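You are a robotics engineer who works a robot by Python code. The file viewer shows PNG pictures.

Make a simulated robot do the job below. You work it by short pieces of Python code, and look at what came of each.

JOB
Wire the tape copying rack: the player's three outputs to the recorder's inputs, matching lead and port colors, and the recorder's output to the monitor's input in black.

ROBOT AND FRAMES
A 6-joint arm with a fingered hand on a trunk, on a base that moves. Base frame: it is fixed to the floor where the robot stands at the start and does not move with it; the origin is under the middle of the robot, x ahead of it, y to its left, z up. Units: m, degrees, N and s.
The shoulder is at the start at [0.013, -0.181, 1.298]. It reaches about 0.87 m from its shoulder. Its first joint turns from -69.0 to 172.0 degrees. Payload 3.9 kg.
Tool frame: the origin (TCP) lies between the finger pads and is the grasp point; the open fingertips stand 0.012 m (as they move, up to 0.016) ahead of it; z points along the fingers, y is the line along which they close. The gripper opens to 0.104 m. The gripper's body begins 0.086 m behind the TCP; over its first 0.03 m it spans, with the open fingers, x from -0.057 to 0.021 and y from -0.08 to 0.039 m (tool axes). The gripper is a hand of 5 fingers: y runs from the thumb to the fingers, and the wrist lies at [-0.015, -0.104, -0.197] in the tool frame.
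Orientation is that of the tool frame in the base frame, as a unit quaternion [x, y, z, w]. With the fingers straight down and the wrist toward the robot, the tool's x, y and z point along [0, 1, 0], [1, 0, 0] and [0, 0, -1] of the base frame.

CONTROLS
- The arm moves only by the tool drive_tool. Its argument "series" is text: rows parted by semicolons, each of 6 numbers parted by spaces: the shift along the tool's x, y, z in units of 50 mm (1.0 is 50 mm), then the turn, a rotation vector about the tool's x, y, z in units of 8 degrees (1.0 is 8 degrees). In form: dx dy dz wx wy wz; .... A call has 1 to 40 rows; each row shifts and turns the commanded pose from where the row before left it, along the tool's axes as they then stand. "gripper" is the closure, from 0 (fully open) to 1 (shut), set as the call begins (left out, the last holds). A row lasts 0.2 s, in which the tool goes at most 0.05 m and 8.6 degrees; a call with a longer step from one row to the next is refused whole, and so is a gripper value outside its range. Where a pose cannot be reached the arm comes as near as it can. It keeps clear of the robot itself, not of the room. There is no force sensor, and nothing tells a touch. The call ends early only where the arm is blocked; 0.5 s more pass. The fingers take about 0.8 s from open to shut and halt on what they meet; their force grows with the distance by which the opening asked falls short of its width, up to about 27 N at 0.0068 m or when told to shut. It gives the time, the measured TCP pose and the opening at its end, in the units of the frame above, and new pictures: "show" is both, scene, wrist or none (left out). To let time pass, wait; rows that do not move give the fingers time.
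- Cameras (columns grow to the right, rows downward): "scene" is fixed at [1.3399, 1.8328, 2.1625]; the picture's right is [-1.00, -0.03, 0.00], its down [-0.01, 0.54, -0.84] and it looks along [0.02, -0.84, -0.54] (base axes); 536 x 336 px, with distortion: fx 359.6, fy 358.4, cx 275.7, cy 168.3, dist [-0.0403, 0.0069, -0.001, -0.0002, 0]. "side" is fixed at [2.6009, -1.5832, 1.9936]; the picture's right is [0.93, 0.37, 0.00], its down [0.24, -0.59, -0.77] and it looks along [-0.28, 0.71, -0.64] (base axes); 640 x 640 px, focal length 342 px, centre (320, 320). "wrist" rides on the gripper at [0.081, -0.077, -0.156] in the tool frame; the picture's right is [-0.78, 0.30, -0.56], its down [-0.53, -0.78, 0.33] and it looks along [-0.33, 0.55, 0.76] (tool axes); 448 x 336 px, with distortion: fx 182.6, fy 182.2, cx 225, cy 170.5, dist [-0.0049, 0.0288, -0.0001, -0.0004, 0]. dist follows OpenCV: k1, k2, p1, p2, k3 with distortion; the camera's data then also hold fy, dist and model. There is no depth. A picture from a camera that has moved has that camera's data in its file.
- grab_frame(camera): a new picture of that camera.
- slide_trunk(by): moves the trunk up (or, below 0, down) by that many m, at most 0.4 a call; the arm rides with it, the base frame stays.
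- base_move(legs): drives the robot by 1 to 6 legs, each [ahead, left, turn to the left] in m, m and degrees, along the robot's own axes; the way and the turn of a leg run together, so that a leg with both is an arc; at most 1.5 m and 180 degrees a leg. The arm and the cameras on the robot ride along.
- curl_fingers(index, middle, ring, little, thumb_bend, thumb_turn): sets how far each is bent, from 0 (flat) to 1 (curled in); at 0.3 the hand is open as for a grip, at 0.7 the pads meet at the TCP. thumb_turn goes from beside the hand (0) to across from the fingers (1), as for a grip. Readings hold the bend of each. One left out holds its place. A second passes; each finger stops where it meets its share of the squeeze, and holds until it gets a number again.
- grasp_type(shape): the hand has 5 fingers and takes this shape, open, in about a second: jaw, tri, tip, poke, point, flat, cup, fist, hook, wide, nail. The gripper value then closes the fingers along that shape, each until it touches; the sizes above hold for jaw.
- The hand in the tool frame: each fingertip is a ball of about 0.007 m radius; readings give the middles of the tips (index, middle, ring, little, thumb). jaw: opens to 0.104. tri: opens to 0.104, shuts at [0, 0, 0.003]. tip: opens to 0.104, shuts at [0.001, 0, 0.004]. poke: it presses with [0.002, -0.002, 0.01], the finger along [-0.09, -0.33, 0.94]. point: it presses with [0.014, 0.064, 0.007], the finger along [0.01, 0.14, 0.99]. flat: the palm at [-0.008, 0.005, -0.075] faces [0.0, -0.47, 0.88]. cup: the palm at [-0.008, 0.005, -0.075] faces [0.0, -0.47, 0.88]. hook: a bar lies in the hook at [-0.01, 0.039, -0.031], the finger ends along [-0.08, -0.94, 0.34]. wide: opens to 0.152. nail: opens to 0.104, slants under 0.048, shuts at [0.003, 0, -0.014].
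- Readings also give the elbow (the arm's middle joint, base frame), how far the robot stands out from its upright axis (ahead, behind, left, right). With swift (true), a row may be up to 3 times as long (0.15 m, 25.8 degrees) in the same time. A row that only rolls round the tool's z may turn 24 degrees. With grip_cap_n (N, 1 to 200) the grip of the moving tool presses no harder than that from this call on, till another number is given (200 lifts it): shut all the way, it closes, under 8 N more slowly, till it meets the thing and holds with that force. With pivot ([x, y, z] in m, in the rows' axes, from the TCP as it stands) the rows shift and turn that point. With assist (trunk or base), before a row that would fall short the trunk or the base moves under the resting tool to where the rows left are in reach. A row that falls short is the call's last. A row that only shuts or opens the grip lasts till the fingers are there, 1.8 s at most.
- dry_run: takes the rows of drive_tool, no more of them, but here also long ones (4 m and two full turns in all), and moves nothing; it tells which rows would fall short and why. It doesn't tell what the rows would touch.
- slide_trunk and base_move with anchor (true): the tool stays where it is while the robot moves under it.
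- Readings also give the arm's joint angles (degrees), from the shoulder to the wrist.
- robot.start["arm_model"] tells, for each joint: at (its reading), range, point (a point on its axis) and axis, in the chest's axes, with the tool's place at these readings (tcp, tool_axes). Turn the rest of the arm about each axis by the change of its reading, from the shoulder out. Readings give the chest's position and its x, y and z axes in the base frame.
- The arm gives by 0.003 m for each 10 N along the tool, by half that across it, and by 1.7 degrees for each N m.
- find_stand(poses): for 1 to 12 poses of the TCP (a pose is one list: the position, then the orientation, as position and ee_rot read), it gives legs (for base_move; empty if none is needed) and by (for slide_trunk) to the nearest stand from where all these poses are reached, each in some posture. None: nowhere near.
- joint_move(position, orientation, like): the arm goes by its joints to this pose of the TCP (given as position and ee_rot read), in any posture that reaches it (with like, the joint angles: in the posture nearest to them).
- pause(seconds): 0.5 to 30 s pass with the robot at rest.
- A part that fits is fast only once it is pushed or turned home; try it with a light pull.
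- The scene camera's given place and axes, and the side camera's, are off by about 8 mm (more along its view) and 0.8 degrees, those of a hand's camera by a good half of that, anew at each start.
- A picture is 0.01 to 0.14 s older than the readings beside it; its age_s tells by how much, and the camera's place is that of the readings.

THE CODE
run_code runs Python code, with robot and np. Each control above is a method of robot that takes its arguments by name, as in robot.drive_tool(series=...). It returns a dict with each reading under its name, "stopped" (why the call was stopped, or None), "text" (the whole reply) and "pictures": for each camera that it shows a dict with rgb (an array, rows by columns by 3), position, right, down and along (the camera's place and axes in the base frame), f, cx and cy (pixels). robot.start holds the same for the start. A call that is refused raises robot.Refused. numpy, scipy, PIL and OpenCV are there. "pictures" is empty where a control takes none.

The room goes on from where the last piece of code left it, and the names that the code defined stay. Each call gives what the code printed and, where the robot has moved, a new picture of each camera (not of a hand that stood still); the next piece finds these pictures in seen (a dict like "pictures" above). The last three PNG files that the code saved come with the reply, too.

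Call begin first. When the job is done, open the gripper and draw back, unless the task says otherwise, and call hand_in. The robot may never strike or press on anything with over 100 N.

Request:
begin()

```text
The code runs in /workdir/runs/start0.
time: 0.0
position: [0.435, -0.4174, 1.2369]
ee_rot: [0.707, 0.707, 0.001, -0.001]
gripper_width: 0.1038
shape: jaw
bend: [0.3, 0.3, 0.3, 0.3, 0.3, 0.97]
fingertips: [[0.0061, 0.0581, 0.0027], [-0.0113, 0.0594, 0.0034], [-0.028, 0.0586, 0.0004], [-0.0428, 0.0573, -0.0183], [-0.0002, -0.059, 0.0022]]
joint angles: [34.4, 70.0, 0.0, 120.1, 70.9, -97.2, 28.2]
elbow: [0.102, -0.4919, 1.2203]
trunk travel left (down, up): [-0.4, 0.057]
robot x, y, heading: [-0.0014, -0.001, -0.0]
stands out: [0.511, 0.285, 0.284, 0.574]
chest position: [-0.0262, -0.005, 1.3062]
chest axes: [[0.9999, 0.0, -0.0102], [0.0, 1.0, 0.0039], [0.0102, -0.0039, 0.9999]]
at 0 s; pictures: scene, wrist, side
```

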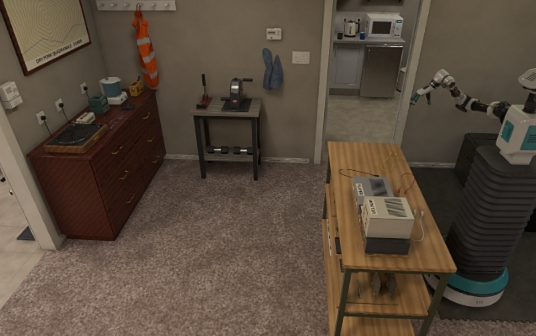

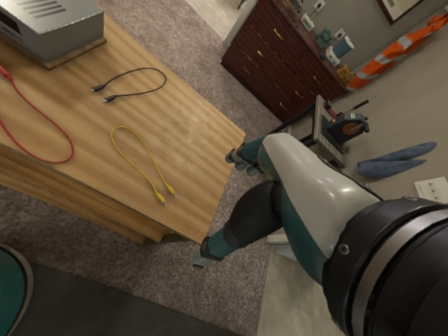

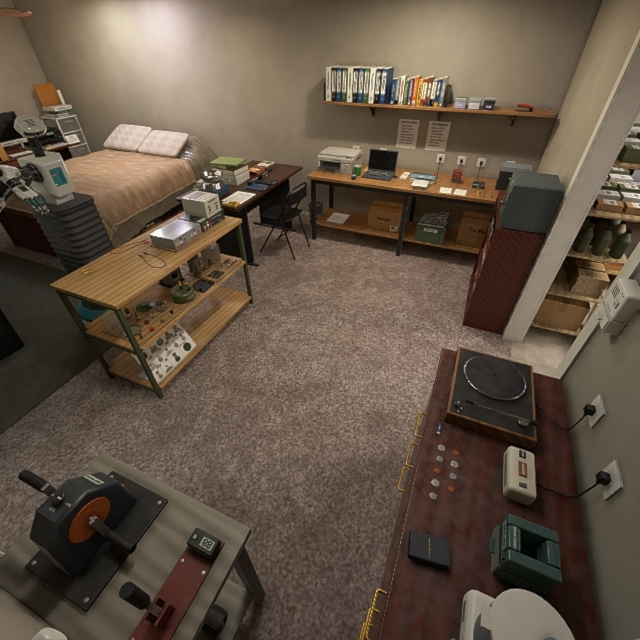

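```python
from PIL import Image
import cv2, json
print(robot.start.keys())
for k,v in robot.start.items():
    if k not in('pictures',): print(k, v)
for k,v in robot.start['pictures'].items():
    print(k,{a:b for a,b in v.items() if a!='rgb'})
def save(img,name,box=None,s=3):
    im=Image.fromarray(img)
    if box: im=im.crop(box)
    im=im.resize((int(im.width*s),int(im.height*s)),Image.LANCZOS); im.save(name)
P=robot.start['pictures']
save(P['scene']['rgb'],'a.png',(310,130,470,290),6)
save(P['wrist']['rgb'],'b.png',None,2.5)
save(P['side']['rgb'],'c.png',(40,170,260,330),5)
```

```text
dict_keys(['stopped', 'text', 'time', 'position', 'ee_rot', 'gripper_width', 'shape', 'bend', 'fingertips', 'joint angles', 'elbow', 'trunk travel left (down, up)', 'robot x, y, heading', 'stands out', 'chest position', 'chest axes', 'pictures', 'arm_model'])
stopped None
text time: 0.0
position: [0.435, -0.4174, 1.2369]
ee_rot: [0.707, 0.707, 0.001, -0.001]
gripper_width: 0.1038
shape: jaw
bend: [0.3, 0.3, 0.3, 0.3, 0.3, 0.97]
fingertips: [[0.0061, 0.0581, 0.0027], [-0.0113, 0.0594, 0.0034], [-0.028, 0.0586, 0.0004], [-0.0428, 0.0573, -0.0183], [-0.0002, -0.059, 0.0022]]
joint angles: [34.4, 70.0, 0.0, 120.1, 70.9, -97.2, 28.2]
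elbow: [0.102, -0.4919, 1.2203]
trunk travel left (down, up): [-0.4, 0.057]
robot x, y, heading: [-0.0014, -0.001, -0.0]
stands out: [0.511, 0.285, 0.284, 0.574]
chest position: [-0.0262, -0.005, 1.3062]
chest axes: [[0.9999, 0.0, -0.0102], [0.0, 1.0, 0.0039], [0.0102, -0.0039, 0.9999]]
time 0.0
position [0.435, -0.4174, 1.2369]
ee_rot [0.707, 0.707, 0.001, -0.001]
gripper_width 0.1038
shape jaw
bend [0.3, 0.3, 0.3, 0.3, 0.3, 0.97]
fingertips [[0.0061, 0.0581, 0.0027], [-0.0113, 0.0594, 0.0034], [-0.028, 0.0586, 0.0004], [-0.0428, 0.0573, -0.0183], [-0.0002, -0.059, 0.0022]]
joint angles [34.4, 70.0, 0.0, 120.1, 70.9, -97.2, 28.2]
elbow [0.102, -0.4919, 1.2203]
trunk travel left (down, up) [-0.4, 0.057]
robot x, y, heading [-0.0014, -0.001, -0.0]
stands out [0.511, 0.285, 0.284, 0.574]
chest position [-0.0262, -0.005, 1.3062]
chest axes [[0.9999, 0.0, -0.0102], [0.0, 1.0, 0.0039], [0.0102, -0.0039, 0.9999]]
arm_model {'at': [34.42, 69.97, 0.0, 120.14, 70.92, -97.21, 28.24], 'range': [[-66.0, 170.0], [-23.0, 147.0], [0.0, 0.0], [2.0, 144.0], [-164.0, 164.0], [-115.0, 115.0], [-172.0, 172.0]], 'point': [[0.0395, -0.1066, -0.0075], [0.0395, -0.1763, -0.0072], [0.0588, -0.2697, -0.0349], [0.1283, -0.4875, -0.0826], [0.2054, -0.4658, -0.0203], [0.3555, -0.4223, 0.1275], [0.389, -0.4226, 0.0839]], 'axis': [[0.0, -1.0, 0.0039], [-0.8246, -0.0022, -0.5657], [0.0, 0.0, 0.0], [-0.5315, -0.3395, 0.7761], [0.6159, 0.4741, 0.6292], [0.3759, -0.8787, 0.2942], [0.6096, -0.0046, -0.7927]], 'slides': [False, False, False, False, False, False, False], 'tcp': [0.4618, -0.4085, -0.0688], 'tool_axes': [[-0.001, 1.0, -0.0065], [1.0, 0.0011, 0.0097], [0.0097, -0.0065, -0.9999]]}
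scene {'position': array([1.3399, 1.8328, 2.1625]), 'right': array([-0.9996, -0.0275,  0.    ]), 'down': array([-0.0148,  0.5374, -0.8432]), 'along': array([ 0.0232, -0.8429, -0.5376]), 'f': 359.6, 'cx': 275.7, 'cy': 168.3, 'fy': 358.4, 'dist': array([-0.0403,  0.0069, -0.001 , -0.0002,  0.    ]), 'model': 'radial', 'age_s': 0.104}
wrist {'position': array([ 0.3574, -0.3372,  1.393 ]), 'right': array([ 0.2979, -0.7762,  0.5556]), 'down': array([-0.7763, -0.5357, -0.3321]), 'along': array([ 0.5555, -0.3324, -0.7622]), 'f': 182.6, 'cx': 225.0, 'cy': 170.5, 'fy': 182.2, 'dist': array([-0.0049,  0.0288, -0.0001, -0.0004,  0.    ]), 'model': 'radial', 'age_s': 0.026}
side {'position': array([ 2.6009, -1.5832,  1.9936]), 'right': array([0.9293, 0.3692, 0.    ]), 'down': array([ 0.2364, -0.5949, -0.7682]), 'along': array([-0.2837,  0.714 , -0.6402]), 'f': 341.5, 'cx': 320.0, 'cy': 320.0, 'age_s': 0.12}
at 0 s; pictures: a.png, b.png, c.png
```

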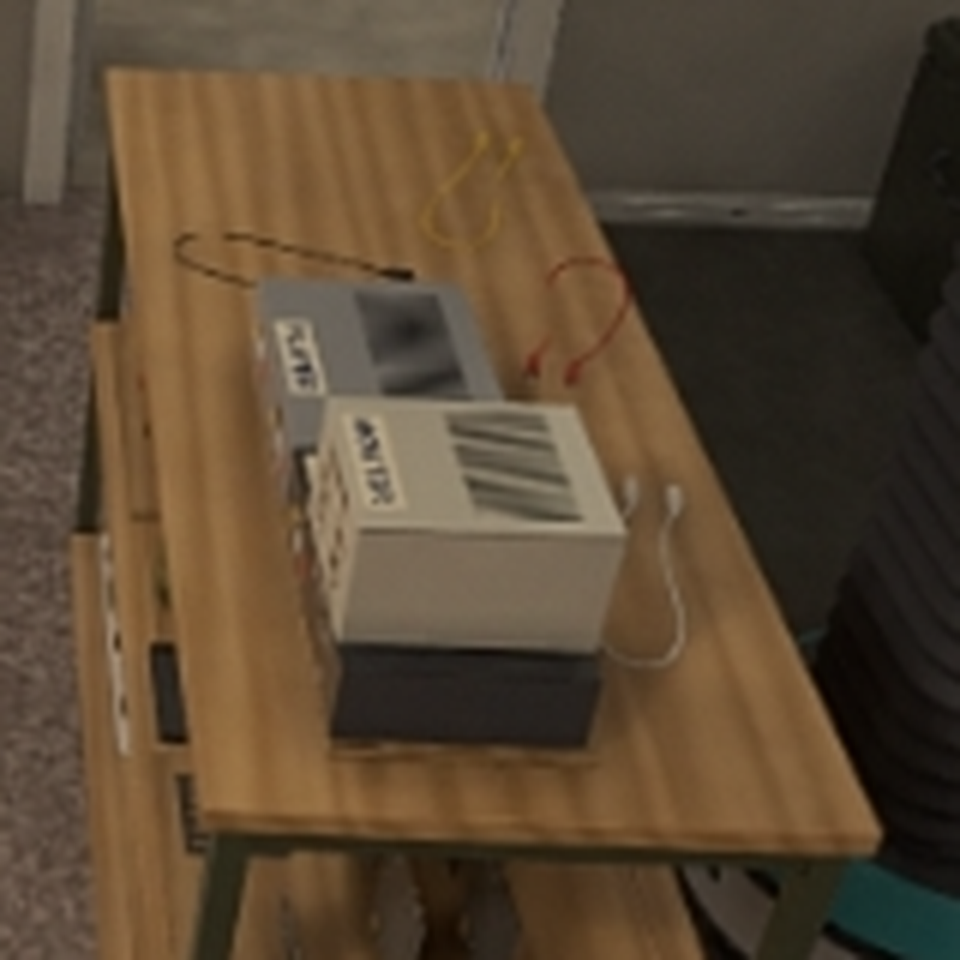

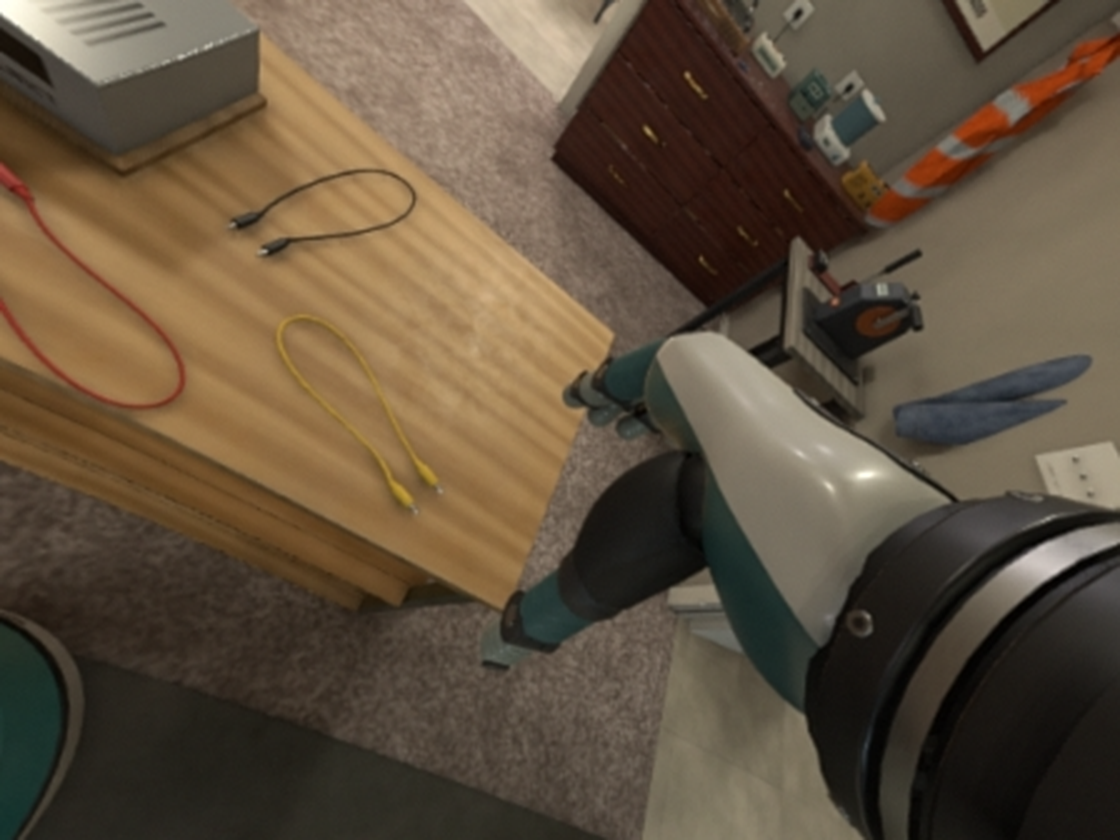

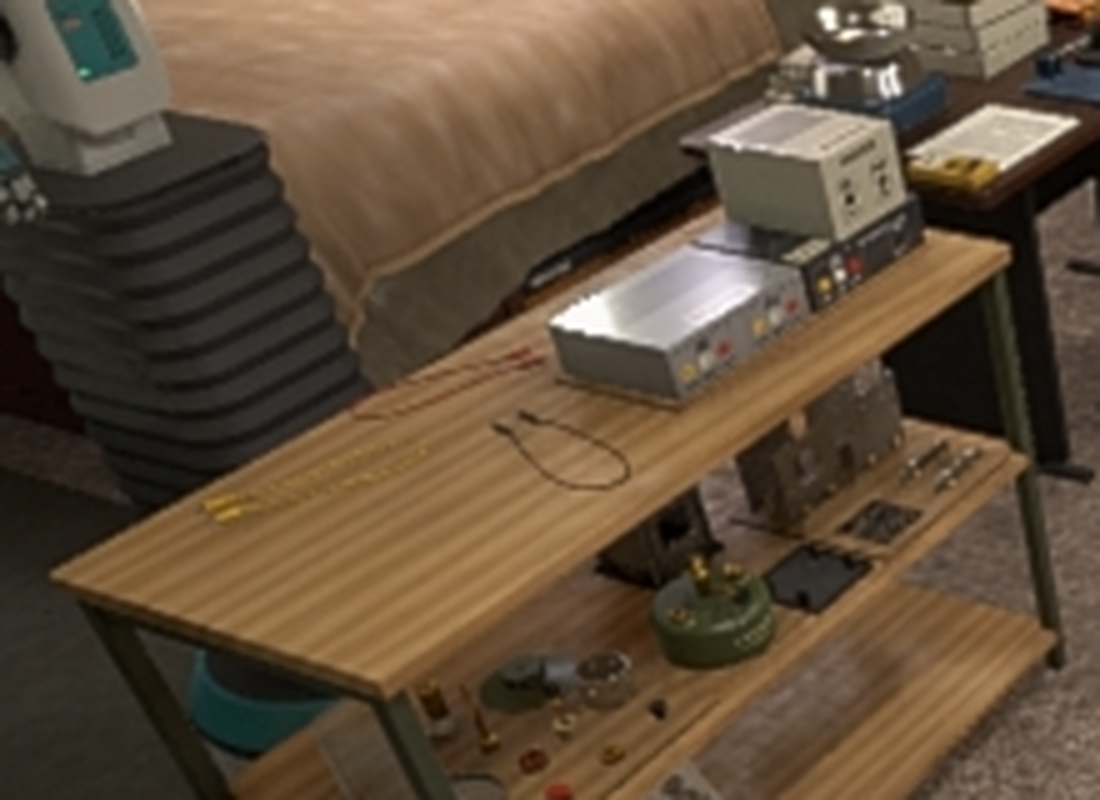

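```python
from scipy.spatial.transform import Rotation as Rot
np.set_printoptions(precision=4,suppress=True)
def K(c): return np.array([[c['f'],0,c['cx']],[0,c.get('fy',c['f']),c['cy']],[0,0,1.]])
def D(c): return np.array(c.get('dist',np.zeros(5)),float)
def ray(c,u,v):
    p=cv2.undistortPoints(np.array([[[u,v]]],float),K(c),D(c))[0,0]
    d=p[0]*np.array(c['right'])+p[1]*np.array(c['down'])+np.array(c['along'])
    return np.array(c['position']),d/np.linalg.norm(d)
def proj(c,X):
    X=np.atleast_2d(X)-np.array(c['position'])
    Y=np.stack([X@c['right'],X@c['down'],X@c['along']],1)
    return cv2.projectPoints(Y,np.zeros(3),np.zeros(3),K(c),D(c))[0][:,0]
def tri(*obs):
    A=np.zeros((3,3));b=np.zeros(3);rs=[]
    for c,u,v in obs:
        o,d=ray(c,u,v);M=np.eye(3)-np.outer(d,d);A+=M;b+=M@o;rs.append((o,M))
    X=np.linalg.solve(A,b)
    return X,[round(float(np.linalg.norm(M@(X-o))),4) for o,M in rs]
def onp(c,u,v,z,ax=2):
    o,d=ray(c,u,v);return o+d*(z-o[ax])/d[ax]
S,W,Sd=P['scene'],P['wrist'],P['side']
sc=lambda u,v:(S,310+u/6-.5,130+v/6-.5)
sd=lambda u,v:(Sd,40+u/5-.5,170+v/5-.5)
wr=lambda u,v:(W,u/2.5-.5,v/2.5-.5)
print('corner +x -y',tri(sc(107,68),sd(383,685),wr(612,335)))
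print('corner -x -y',tri(sc(530,88),sd(52,575),wr(505,605)))
print('corner +x +y',tri(sc(203,815),sd(1010,248)))
print('player top +x -y',tri(sc(258,282),sd(668,350),wr(257,28)))
print('player top -x -y',tri(sc(462,284),sd(550,325),wr(100,85)))
print('mon top +x -y',tri(sc(330,398),sd(818,155)))
print('mon top +x +y',tri(sc(358,530),sd(888,118)))
print('mon top -x -y',tri(sc(575,403),sd(708,140)))
for n,p in dict(yel1=sc(481,140),yel2=sc(515,148),red1=sc(533,370),red2=sc(572,375),w1=sc(630,492),w2=sc(673,497),blk=sc(400,274),c4=sc(880,832)).items(): print(n,onp(*p,0.85))
```

```text
corner +x -y (array([ 1.0073, -0.6097,  0.8492]), [0.0117, 0.0024, 0.0115])
corner -x -y (array([ 0.4756, -0.5917,  0.85  ]), [0.0011, 0.0054, 0.0061])
corner +x +y (array([1.0455, 0.6321, 0.8546]), [0.0054, 0.0054])
player top +x -y (array([0.9155, 0.0024, 0.9417]), [0.0062, 0.0047, 0.0067])
player top -x -y (array([0.7116, 0.0034, 0.9434]), [0.0034, 0.0027, 0.0045])
mon top +x -y (array([0.9274, 0.3702, 1.0783]), [0.0072, 0.0072])
mon top +x +y (array([0.9334, 0.5365, 1.0763]), [0.0093, 0.0093])
mon top -x -y (array([0.7248, 0.3726, 1.0745]), [0.0026, 0.0026])
yel1 [ 0.5692 -0.4585  0.85  ]
yel2 [ 0.5323 -0.4401  0.85  ]
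red1 [0.6293 0.019  0.85  ]
red2 [0.591  0.0269 0.85  ]
w1 [0.5871 0.2164 0.85  ]
w2 [0.5479 0.2231 0.85  ]
blk [ 0.7302 -0.1583  0.85  ]
c4 [0.5118 0.6407 0.85  ]
at 0 s; pictures: none, as the robot has not moved
```

```python
import time
for n,(u,v) in dict(wall1=(160,160),wall2=(310,163),door=(400,168),blackbox1=(455,175),blackbox2=(470,190),smalltab1=(203,178),smalltab2=(257,180),dresser1=(112,240),dresser2=(165,157),tableleg=(326,217)).items(): print(n,onp(S,u,v,0))
for n,(u,v) in dict(chair=(295,259),chair2=(262,252),desk=(255,266),leg1=(161,396),leg2=(251,302),leg3=(110,376),black=(22,345),smalltab=(258,603),dresser=(465,325)).items(): print(n,onp(Sd,u,v,0))
save(S['rgb'],'a.png',None,2.5)
save(Sd['rgb'],'b.png',(140,170,240,270),10)
```

```text
wall1 [ 2.7859 -1.7003  0.    ]
wall2 [ 1.0435 -1.6818  0.    ]
door [ 0.035  -1.6016  0.    ]
blackbox1 [-0.537  -1.4729  0.    ]
blackbox2 [-0.5837 -1.1929  0.    ]
smalltab1 [ 2.2088 -1.3415  0.    ]
smalltab2 [ 1.6258 -1.3199  0.    ]
dresser1 [ 2.8049 -0.3704  0.    ]
dresser2 [ 2.747  -1.7701  0.    ]
tableleg [ 0.9458 -0.7313  0.    ]
chair [1.0394 1.5608 0.    ]
chair2 [0.6017 1.5664 0.    ]
desk [0.6871 1.2523 0.    ]
leg1 [ 0.9696 -0.5763  0.    ]
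leg2 [ 0.9922  0.6466 -0.    ]
leg3 [ 0.4766 -0.5699  0.    ]
black [-0.483  -0.5862 -0.    ]
smalltab [ 2.2004 -1.3428  0.    ]
dresser [2.9508 1.0549 0.    ]
at 0 s; pictures: a.png, b.png
```

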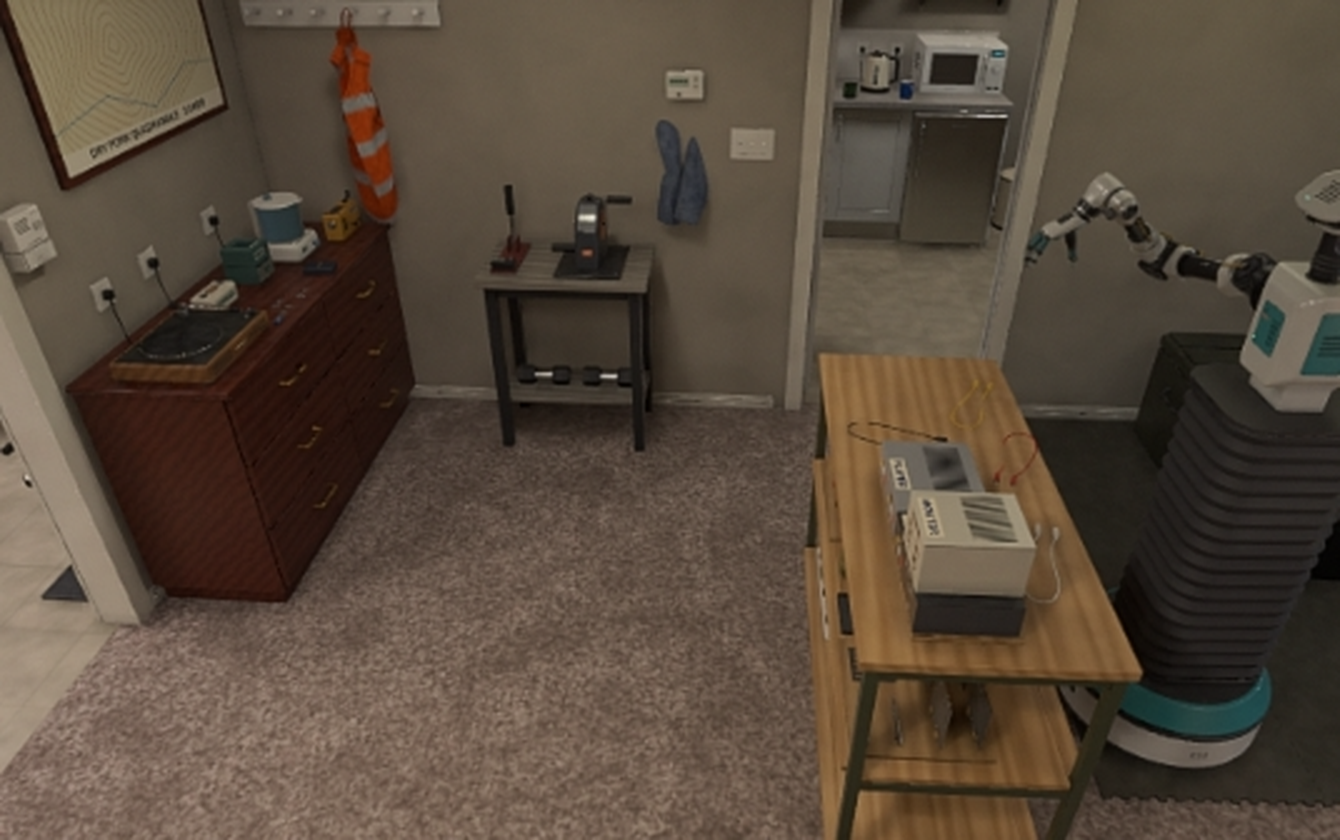

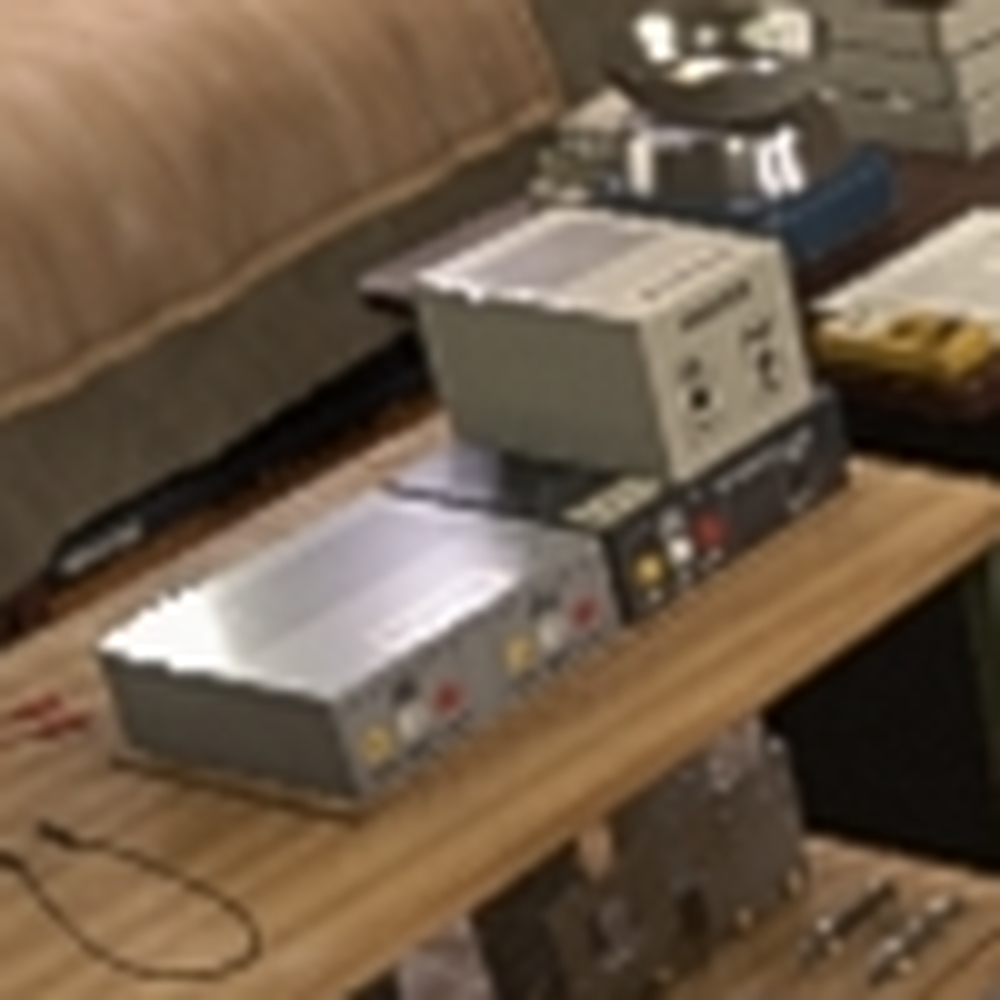

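```python
import pickle,os
cur=dict(robot.start)
LOG=[]
def upd(r):
    global cur
    cur=r
    if r.get('stopped'): print('STOPPED:',r['stopped'])
    return r
def pose(r=None):
    r=r or cur
    return np.array(r['position'],float),Rot.from_quat(r['ee_rot']).as_matrix()
def rows_to(p0,R0,p1,R1,step=0.03,astep=6.0):
    rv=Rot.from_matrix(R0.T@R1).as_rotvec()
    n=int(max(1,np.ceil(np.linalg.norm(p1-p0)/step),np.ceil(np.degrees(np.linalg.norm(rv))/astep)))
    rows=[];R=R0.copy();dR=Rot.from_rotvec(rv/n).as_matrix()
    for i in range(n):
        d=R.T@((p1-p0)/n)
        rows.append(list(d/0.05)+list(np.degrees(rv/n)/8));R=R@dR
    return rows
def ser(rows): return '; '.join(' '.join('%.5f'%x for x in r) for r in rows)
def st(r=None):
    r=r or cur
    p,R=pose(r);print('t',r['time'],'p',p,'x',R[:,0].round(3),'z',R[:,2].round(3),'w',r['gripper_width'],'q',r['joint angles'])
def goto(p1,R1=None,step=0.03,astep=6.0,dry=True,**kw):
    p0,R0=pose()
    if R1 is None:R1=R0
    rows=rows_to(p0,R0,np.array(p1,float),R1,step,astep)
    for i in range(0,len(rows),40):
        r=upd(robot.drive_tool(series=ser(rows[i:i+40]),**kw))
        if r.get('stopped'):break
    return r
def dry(p1,R1=None):
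    p0,R0=pose()
    if R1 is None:R1=R0
    rows=rows_to(p0,R0,np.array(p1,float),R1,0.05,10)
    return robot.dry_run(series=ser(rows[:40]))
def Rg(yaw,pitch=0,roll=0):
    # yaw: world heading of the tool's +x (pin direction); pitch: fingers lean toward that heading; roll about the heading
    a=np.radians(yaw);f=np.array([np.cos(a),np.sin(a),0]);z=np.array([0,0,-1.]);y=np.cross(z,f)
    R=np.stack([f,y,z],1)
    return R@Rot.from_euler('x',roll,degrees=True).as_matrix()@Rot.from_euler('y',pitch,degrees=True).as_matrix()
def snap(cam='wrist'):
    r=robot.grab_frame(camera=cam); c=r['pictures'][cam]
    if 'position' in r: c['tool']=pose(r)
    else: c['tool']=pose()
    return c
print(Rg(90,30))
for sh in ['tip','tri','nail']:
    r=upd(robot.grasp_type(shape=sh));print(sh,r['bend'],r['fingertips'],r['gripper_width'])
    for g in [0.6,0.75,0.87]:
        r=upd(robot.drive_tool(series='0 0 0 0 0 0',gripper=g));print('  ',g,r['bend'],r['fingertips'],r['gripper_width'])
    c=snap();save(c['rgb'],sh+'.png',(112,84,336,336),4)
print(robot.grab_frame(camera='wrist').keys())
print(r['text'])
```

```text
[[ 0.     1.     0.   ]
 [ 0.866 -0.     0.5  ]
 [ 0.5    0.    -0.866]]
tip [0.31, 0.9, 0.92, 0.92, 0.3, 0.97] [[0.0003, 0.0581, 0.0033], [-0.0083, -0.0041, -0.042], [-0.025, -0.0078, -0.0508], [-0.0357, -0.0095, -0.0562], [-0.0002, -0.059, 0.0022]] 0.1031
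   0.6 [0.54, 0.93, 0.95, 0.96, 0.55, 1.0] [[-0.0003, 0.0278, 0.0039], [-0.0083, -0.0048, -0.0469], [-0.0253, -0.0073, -0.0552], [-0.0358, -0.0083, -0.0611], [-0.0006, -0.029, 0.0025]] 0.0423
   0.75 [0.6, 0.93, 0.95, 0.96, 0.59, 1.0] [[0.0006, 0.0192, 0.0045], [-0.0083, -0.0048, -0.0469], [-0.0253, -0.0073, -0.0552], [-0.0359, -0.0081, -0.0612], [-0.0002, -0.02, 0.0026]] 0.0247
   0.87 [0.65, 0.93, 0.95, 0.96, 0.66, 1.0] [[0.0009, 0.0121, 0.0036], [-0.0092, -0.0039, -0.0478], [-0.024, -0.0069, -0.0549], [-0.0359, -0.0081, -0.0612], [0.0001, -0.0128, 0.003]] 0.0101
tri [0.31, 0.33, 0.95, 0.96, 0.34, 0.97] [[0.0085, 0.0581, 0.0031], [-0.0085, 0.0535, 0.0038], [-0.0248, -0.0075, -0.055], [-0.0363, -0.0075, -0.0603], [-0.0008, -0.0592, 0.0025]] 0.0944
   0.6 [0.54, 0.55, 0.95, 0.96, 0.55, 1.0] [[0.0085, 0.0282, 0.0034], [-0.0085, 0.0264, 0.0039], [-0.0248, -0.0075, -0.055], [-0.0363, -0.0077, -0.0619], [0.0002, -0.0281, 0.0031]] 0.0403
   0.75 [0.6, 0.6, 0.95, 0.96, 0.61, 1.0] [[0.0092, 0.0201, 0.0037], [-0.009, 0.0203, 0.004], [-0.0248, -0.0075, -0.055], [-0.0361, -0.0084, -0.0625], [0.0001, -0.0191, 0.0031]] 0.0242
   0.87 [0.64, 0.64, 0.95, 0.96, 0.64, 1.0] [[0.0088, 0.014, 0.0044], [-0.0095, 0.0143, 0.0047], [-0.0254, -0.0081, -0.0546], [-0.0361, -0.0084, -0.0625], [-0.0003, -0.015, 0.0027]] 0.0142
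nail [0.31, 0.91, 0.95, 0.96, 0.33, 0.97] [[0.0008, 0.0586, 0.0032], [-0.0094, -0.0048, -0.0437], [-0.0254, -0.0071, -0.0549], [-0.0361, -0.0084, -0.0625], [0.0, -0.0588, 0.0021]] 0.1028
   0.6 [0.64, 0.93, 0.95, 0.96, 0.42, 1.0] [[0.0008, 0.0279, -0.014], [-0.0092, -0.0032, -0.0473], [-0.0254, -0.0071, -0.0549], [-0.037, -0.0077, -0.0622], [0.0009, -0.028, -0.0146]] 0.0409
   0.75 [0.71, 0.93, 0.95, 0.96, 0.5, 1.0] [[0.0019, 0.02, -0.0147], [-0.0092, -0.0038, -0.047], [-0.0254, -0.0071, -0.0549], [-0.036, -0.0084, -0.0617], [0.0024, -0.0205, -0.0153]] 0.0256
   0.87 [0.74, 0.93, 0.95, 0.96, 0.5, 1.0] [[0.003, 0.012, -0.014], [-0.0083, -0.004, -0.0477], [-0.025, -0.0073, -0.0559], [-0.036, -0.0084, -0.0617], [0.0032, -0.014, -0.0147]] 0.0133
dict_keys(['stopped', 'text', 'taken', 'pictures'])
time: 15.4
position: [0.4351, -0.4174, 1.2367]
ee_rot: [0.707, 0.707, 0.0, -0.002]
gripper_width: 0.0133
shape: nail
bend: [0.74, 0.93, 0.95, 0.96, 0.5, 1.0]
fingertips: [[0.003, 0.012, -0.014], [-0.0083, -0.004, -0.0477], [-0.025, -0.0073, -0.0559], [-0.036, -0.0084, -0.0617], [0.0032, -0.014, -0.0147]]
joint angles: [33.6, 71.1, 0.0, 120.5, 71.6, -96.1, 28.8]
elbow: [0.098, -0.4944, 1.2246]
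joints allow a turn about the tool's z of: [10.0, -50.0]
trunk travel left (down, up): [-0.4, 0.057]
robot x, y, heading: [-0.0014, -0.001, -0.0]
stands out: [0.49, 0.285, 0.284, 0.576]
chest position: [-0.0263, -0.005, 1.3062]
chest axes: [[0.9999, 0.0, -0.0101], [0.0, 1.0, 0.0039], [0.0101, -0.0039, 0.9999]]
at 15 s; pictures: scene, wrist, side, tip.png, tri.png, nail.png
```

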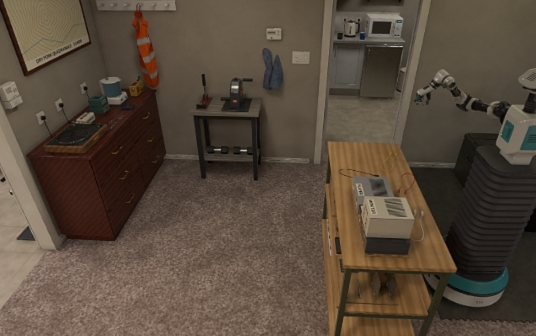

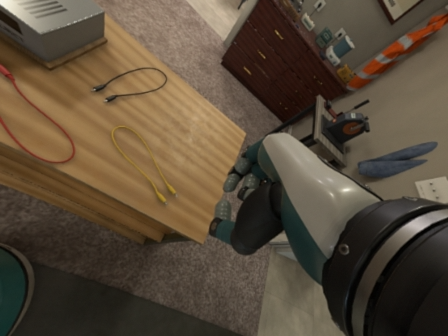

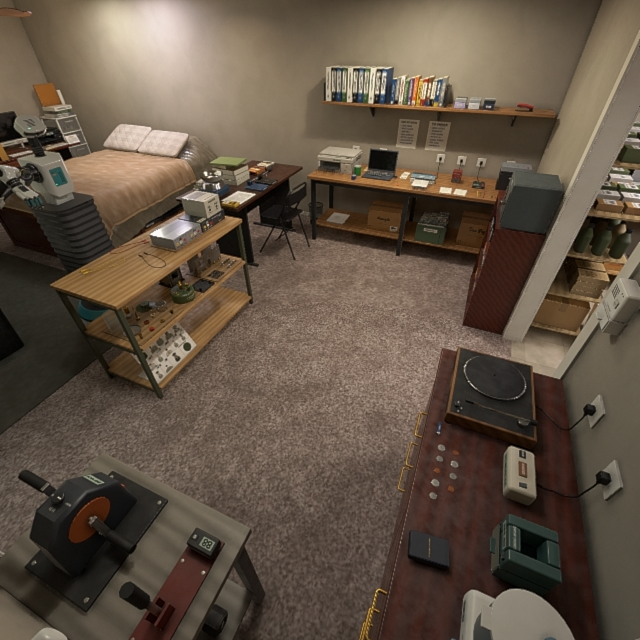

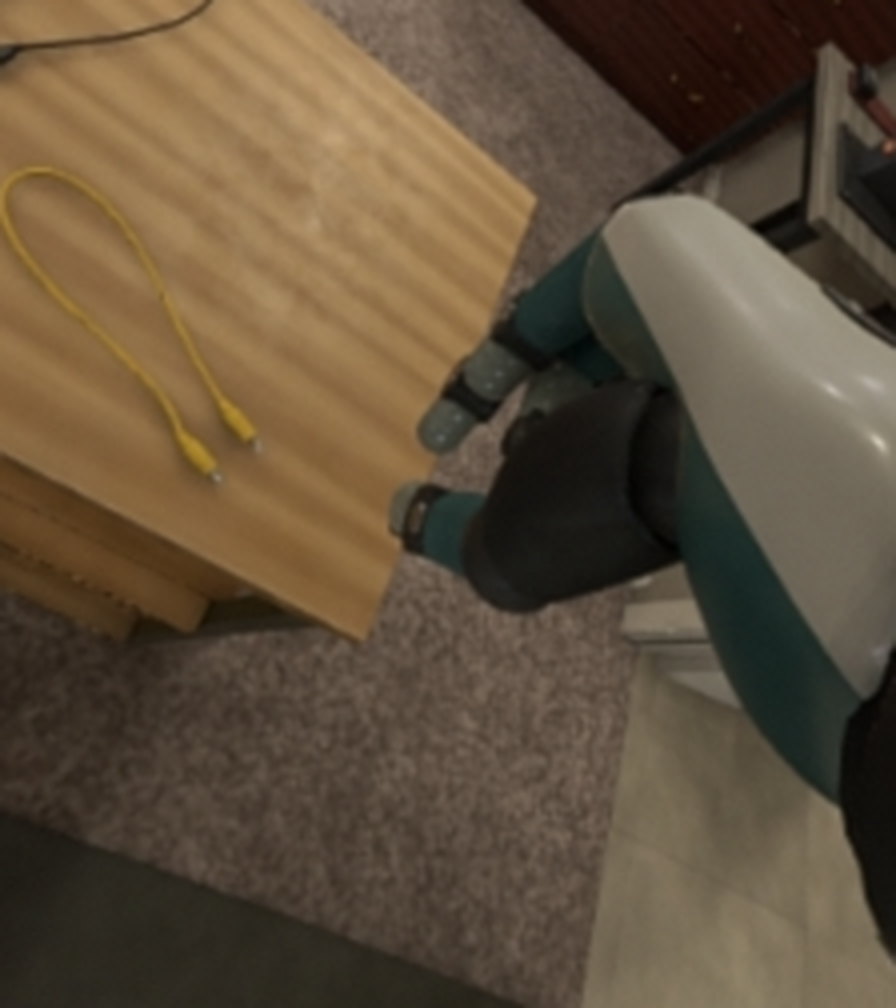

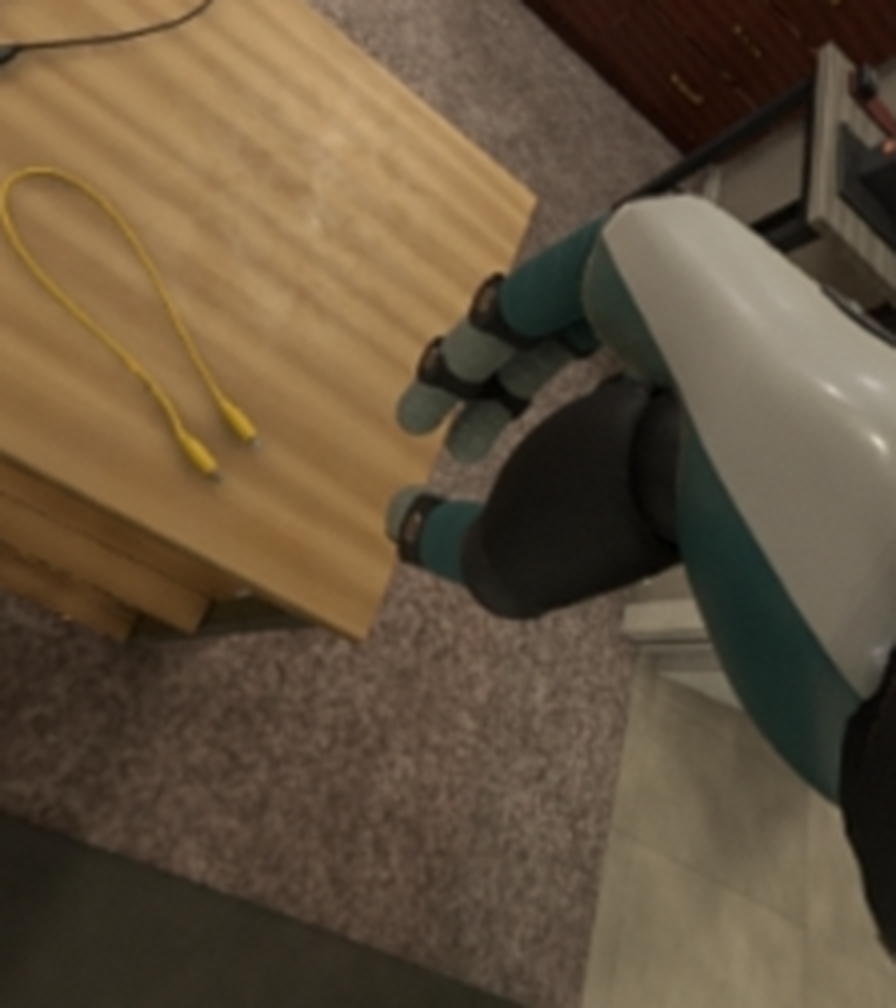

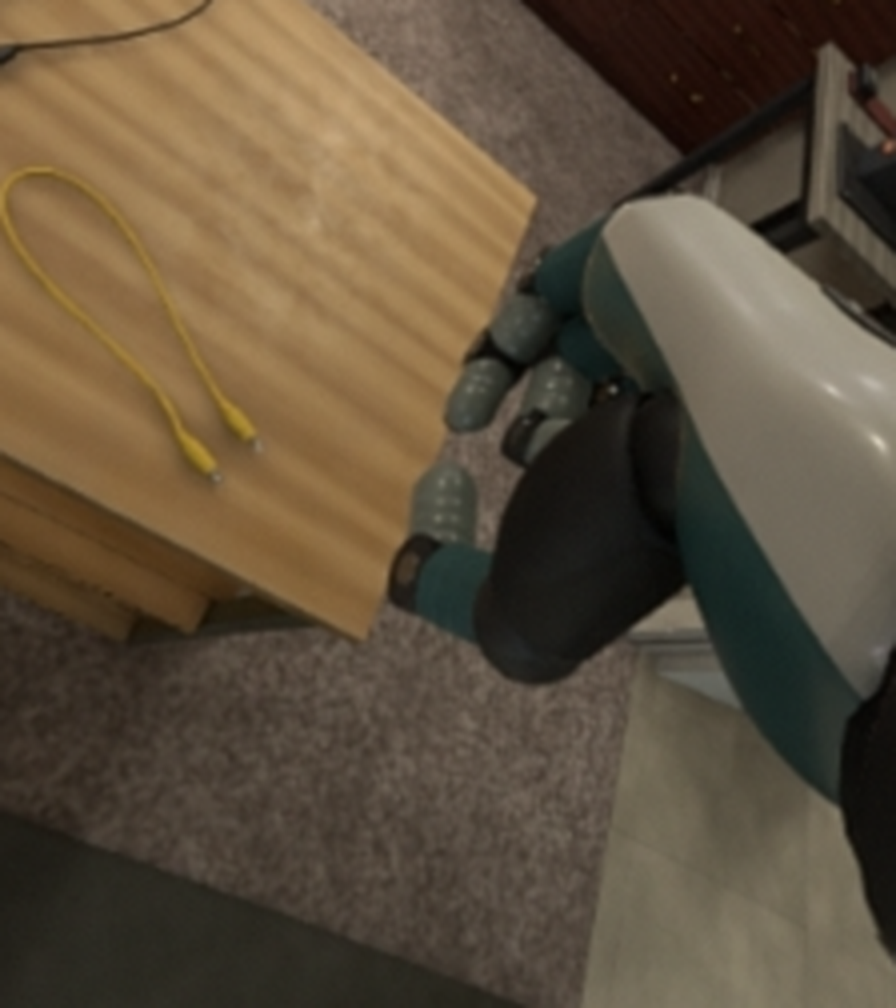

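```python
AM=robot.start['arm_model']
from scipy.optimize import least_squares
_at=np.array(AM['at']);_pt=np.array(AM['point']);_ax=np.array(AM['axis']);_rg=np.array(AM['range'])
def fk(q):
    R=np.eye(3);t=np.zeros(3);pts=[]
    for i in range(7):
        pts.append(R@_pt[i]+t)
        if i==2: continue
        a=_ax[i]/np.linalg.norm(_ax[i])
        Ri=Rot.from_rotvec(a*np.radians(q[i]-_at[i])).as_matrix()
        t=R@(_pt[i]-Ri@_pt[i])+t;R=R@Ri
    return R@np.array(AM['tcp'])+t,R@np.array(AM['tool_axes']).T,np.array(pts)
def chest(r=None):
    r=r or cur
    return np.array(r['chest position']),np.array(r['chest axes']).T
def fkw(q,ch=None):
    cp,cR=ch or chest();p,R,pts=fk(q);return cp+cR@p,cR@R,cp+pts@cR.T
print(fkw(cur['joint angles']))
r=upd(robot.grasp_type(shape='tip'))
for i in range(2):
    r=upd(robot.slide_trunk(by=-0.08));print(r['text'])
```

```text
(array([ 0.4335, -0.4126,  1.2303]), array([[-0.0002,  1.    , -0.0012],
       [ 1.    ,  0.0002, -0.0016],
       [-0.0016, -0.0012, -0.9999]]), array([[ 0.0131, -0.1116,  1.2979],
       [ 0.0131, -0.1813,  1.2979],
       [ 0.0307, -0.2752,  1.2709],
       [ 0.0967, -0.4944,  1.2243],
       [ 0.1753, -0.4722,  1.2845],
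       [ 0.3294, -0.4272,  1.4277],
       [ 0.3624, -0.4274,  1.3837]]))
time: 17.9
position: [0.4343, -0.4146, 1.1576]
ee_rot: [0.707, 0.707, 0.0, -0.002]
gripper_width: 0.0979
shape: tip
bend: [0.31, 0.93, 0.95, 0.96, 0.33, 0.98]
fingertips: [[-0.0001, 0.0572, 0.0036], [-0.0088, -0.0039, -0.0469], [-0.0253, -0.007, -0.0546], [-0.0356, -0.0084, -0.0606], [-0.0002, -0.0591, 0.0012]]
joint angles: [28.3, 84.8, 0.0, 122.5, 79.4, -83.1, 32.5]
elbow: [0.0632, -0.5095, 1.1999]
trunk travel left (down, up): [-0.32, 0.137]
robot x, y, heading: [-0.0014, -0.001, -0.0]
stands out: [0.501, 0.285, 0.284, 0.585]
chest position: [-0.0154, -0.0049, 1.2252]
chest axes: [[0.9987, 0.0002, -0.0511], [0.0, 1.0, 0.0039], [0.0511, -0.0039, 0.9987]]
time: 19.5
position: [0.4487, -0.414, 1.0476]
ee_rot: [0.707, 0.707, -0.024, -0.025]
gripper_width: 0.0979
shape: tip
bend: [0.31, 0.93, 0.95, 0.96, 0.33, 0.98]
fingertips: [[-0.0001, 0.0572, 0.0036], [-0.0088, -0.0039, -0.0469], [-0.0253, -0.007, -0.0546], [-0.0356, -0.0084, -0.0606], [-0.0002, -0.0591, 0.0012]]
joint angles: [29.4, 85.4, 0.0, 122.7, 80.1, -83.1, 32.7]
elbow: [0.0835, -0.5091, 1.1148]
trunk travel left (down, up): [-0.24, 0.217]
robot x, y, heading: [-0.0014, -0.001, -0.0]
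stands out: [0.514, 0.285, 0.284, 0.585]
chest position: [0.0043, -0.0043, 1.1404]
chest axes: [[0.9918, 0.0005, -0.1281], [0.0, 1.0, 0.0037], [0.1281, -0.0037, 0.9918]]
the hand was carried 0.014 m aside
at 20 s; pictures: scene, wrist, side
```

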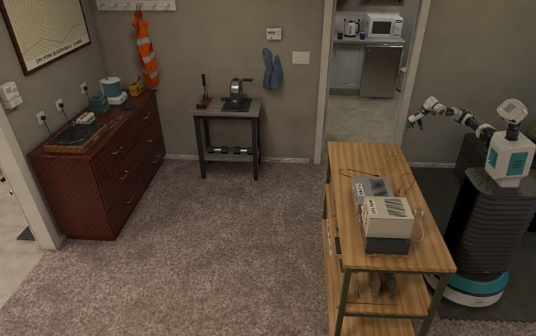

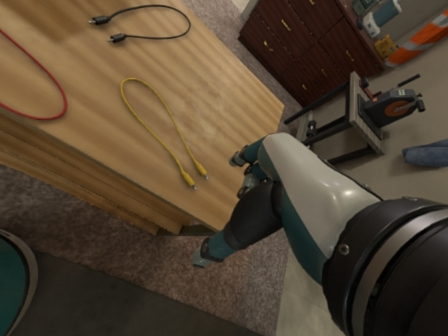

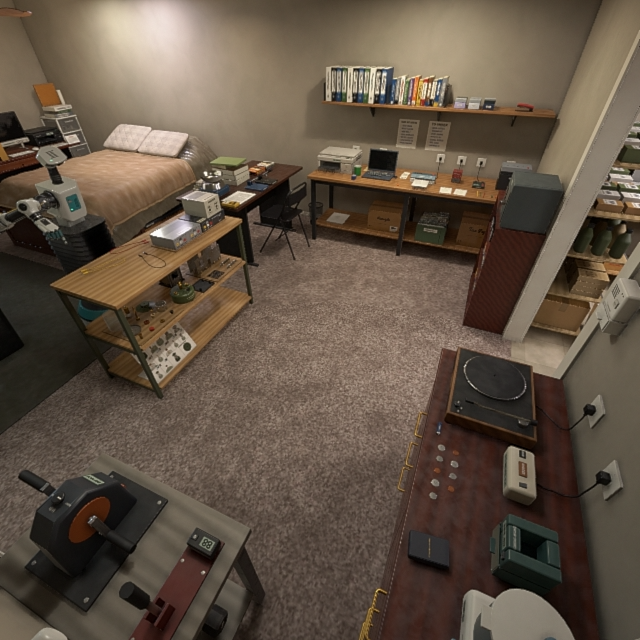

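```python
CH={0.0:([-0.0249,-0.004,1.3062],0.0102),-0.08:([-0.014,-0.004,1.2252],0.0511),-0.16:([0.0057,-0.0035,1.1404],0.1281)}
def chest_at(x,y,h,tr=-0.16):
    p,s=CH[tr];Rz=Rot.from_euler('z',h,degrees=True).as_matrix()
    return np.array([x,y,0])+Rz@np.array(p),Rz@Rot.from_euler('y',-np.arcsin(s)).as_matrix().T
print(chest_at(0,0,0)[1].T, chest()[1].T)
_axn=np.array([a/np.linalg.norm(a) if np.linalg.norm(a)>0 else a for a in _ax])
def _rod(a,t):
    Kx=np.array([[0,-a[2],a[1]],[a[2],0,-a[0]],[-a[1],a[0],0]]);return np.eye(3)+np.sin(t)*Kx+(1-np.cos(t))*Kx@Kx
_TA=np.array(AM['tool_axes']).T;_u,_s,_v=np.linalg.svd(_TA);_TA=_u@_v
_TCP=np.array(AM['tcp'])
def fkj(q):
    R=np.eye(3);t=np.zeros(3);pts=[];axs=[]
    for i in range(7):
        pts.append(R@_pt[i]+t);axs.append(R@_axn[i])
        if i==2: continue
        Ri=_rod(_axn[i],np.radians(q[i]-_at[i]));t=R@(_pt[i]-Ri@_pt[i])+t;R=R@Ri
    p=R@_TCP+t;pts=np.array(pts);axs=np.array(axs)
    J=np.concatenate([np.cross(axs,p-pts),axs*0.3],1).T
    return p,R@_TA,pts,J
def ik1(p,R,q0,ch):
    cp,cR=ch;pt=cR.T@(np.array(p)-cp);Rt=cR.T@R;q=np.array(q0,float)
    for it in range(60):
        pp,RR,pts,J=fkj(q)
        e=np.r_[pt-pp,0.3*cv2.Rodrigues(Rt@RR.T)[0].ravel()]
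        if np.linalg.norm(e)<3e-4: return q
        dq=J.T@np.linalg.solve(J@J.T+1e-4*np.eye(6),e)
        m=np.abs(dq).max()
        if m>0.5:dq*=0.5/m
        q=np.clip(q+np.degrees(dq),_rg[:,0],_rg[:,1])
    return None
seeds=[[30,60,0,90,a,b,c] for a in(-120,-40,40,120) for b in(-70,70) for c in(-100,0,100)]
def ik(p,R,ch=None):
    ch=ch or chest();out=[]
    for s in seeds:
        q=ik1(p,R,s,ch)
        if q is not None and not any(np.abs(q-o).max()<3 for o in out): out.append(q)
    return out
def marg(q):
    m=np.minimum(q-_rg[:,0],_rg[:,1]-q);m[2]=999;return m.min()
t0=time.time()
for h in (180,150,120):
  for pitch in (30,45):
    ch=chest_at(1.42,0.05,h)
    print(h,pitch,[q.round().tolist() for q in ik([0.95,0.25,0.9],Rg(180,pitch),ch)])
ch=chest_at(0.0,0,0)
for yaw in range(-180,180,30):
    print(yaw,[q.round().tolist() for q in ik([0.55,-0.2,0.86],Rg(yaw,35),ch)])
print(time.time()-t0)
```

```text
[[ 0.9918  0.     -0.1281]
 [ 0.      1.      0.    ]
 [ 0.1281  0.      0.9918]] [[ 0.9918  0.0005 -0.1281]
 [ 0.      1.      0.0037]
 [ 0.1281 -0.0037  0.9918]]
180 30 [[21.0, -20.0, 0.0, 139.0, 122.0, 104.0, -121.0]]
180 45 [[10.0, -21.0, 0.0, 144.0, 129.0, 87.0, -109.0]]
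150 30 []
150 45 []
120 30 []
120 45 []
-180 []
-150 []
-120 []
-90 []
-60 []
-30 [[35.0, -20.0, 0.0, 105.0, 106.0, 107.0, -81.0]]
0 [[25.0, -11.0, 0.0, 121.0, 133.0, 98.0, -103.0]]
30 [[23.0, -17.0, 0.0, 116.0, -32.0, -82.0, 60.0]]
60 [[-45.0, 144.0, 0.0, 115.0, -21.0, -32.0, -153.0], [23.0, 34.0, 0.0, 112.0, -146.0, 74.0, -124.0], [23.0, 4.0, 0.0, 121.0, 9.0, -87.0, 47.0]]
90 [[27.0, 22.0, 0.0, 113.0, 48.0, -85.0, 30.0], [29.0, 35.0, 0.0, 93.0, -117.0, 72.0, -165.0]]
120 [[43.0, 29.0, 0.0, 69.0, -108.0, 92.0, 160.0], [40.0, 24.0, 0.0, 93.0, 69.0, -98.0, 1.0]]
150 [[61.0, 22.0, 0.0, 40.0, -119.0, 111.0, 127.0]]
10.805510997772217
at 20 s; pictures: none, as the robot has not moved
```

```python
c0=P['wrist'];p0,R0=pose(robot.start)
def camR(c): return np.stack([c['right'],c['down'],c['along']],1)
print(R0.T@(c0['position']-p0),R0.T@camR(c0))
def follow(p1,R1,q0=None,p0=None,R0=None,ch=None,n=12):
    ch=ch or chest();q=np.array(cur['joint angles'] if q0 is None else q0,float)
    if p0 is None: p0,R0=pose()
    rv=Rot.from_matrix(R0.T@R1).as_rotvec();m=999
    for s in np.linspace(0,1,n+1)[1:]:
        q2=ik1(p0+s*(np.array(p1)-p0),R0@Rot.from_rotvec(rv*s).as_matrix(),q,ch)
        if q2 is None or np.abs(q2-q).max()>40: return None,s
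        q=q2;m=min(m,marg(q))
    return q,m
views=[([0.52,-0.40,1.02],Rg(90,0)),([0.55,-0.42,0.93],Rg(90,10)),([0.55,-0.42,0.93],Rg(75,25)),([0.56,-0.35,0.95],Rg(110,30)),([0.6,-0.25,0.95],Rg(90,0,0)),([0.6,-0.22,1.02],Rg(75,15,-15)),([0.56,-0.22,0.97],Rg(105,20,15)),([0.62,-0.2,0.92],Rg(90,35,0)),([0.55,-0.15,1.0],Rg(70,10,0))]
q=cur['joint angles'];pp,RR=pose()
for p,R in views:
    q2,m=follow(p,R,q,pp,RR);print(None if q2 is None else q2.round(),m)
    if q2 is not None:q,pp,RR=q2,np.array(p),R
```

```text
[ 0.0806 -0.0776 -0.1559] [[-0.7746 -0.5366 -0.3346]
 [ 0.2979 -0.7763  0.5555]
 [-0.5578  0.3306  0.7613]]
[  48.   45.    0.  111.   48. -109.   16.] 6.027854006475465
[ 38.  48.   0. 100.  56. -89.  14.] 8.008135689332065
[ 29.  57.   0. 103.  64. -75.  36.] 26.68097109178038
[ 51.  42.   0.  85.  77. -98.   2.] 16.853805200520625
[  52.    4.    0.  100.    4. -108.    1.] 6.202034035464422
[  51.    1.    0.  113.    1. -103.   18.] 7.181145005640175
None 0.5833333333333333
[ 45.  16.   0.  98.  44. -92.  26.] 12.560863654488415
None 0.8333333333333333
at 20 s; pictures: none, as the robot has not moved
```

```python
r=goto([0.50,-0.41,1.06],Rg(90,5));st()
r=upd(robot.slide_trunk(by=0.14));st();print(r['chest position'],r['trunk travel left (down, up)'])
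q=cur['joint angles'];pp,RR=pose()
for p,R in views:
    q2,m=follow(p,R,q,pp,RR);print(None if q2 is None else q2.round(),m)
    if q2 is not None:q,pp,RR=q2,np.array(p),R
```

```text
t 23.3 p [ 0.4986 -0.4108  1.0576] x [-0.004  0.996  0.086] z [-0.004  0.086 -0.996] w 0.0979 q [3.5, 120.8, 0.0, 113.7, 103.6, -39.3, 30.2]
t 25.7 p [ 0.5001 -0.4103  1.1973] x [-0.004  0.996  0.09 ] z [ 0.003  0.09  -0.996] w 0.0979 q [-12.6, 132.2, 0.0, 107.3, 118.4, -28.4, 22.1]
[-0.0244, -0.0054, 1.2867] [-0.38, 0.077]
[-40. 125.   0. 106.  46. -13.  81.] 15.602988822499356
None 0.41666666666666663
None 0.3333333333333333
None 0.3333333333333333
None 0.5
None 0.6666666666666666
None 0.41666666666666663
None 0.25
None 0.5833333333333333
at 26 s; pictures: scene, wrist, side
```

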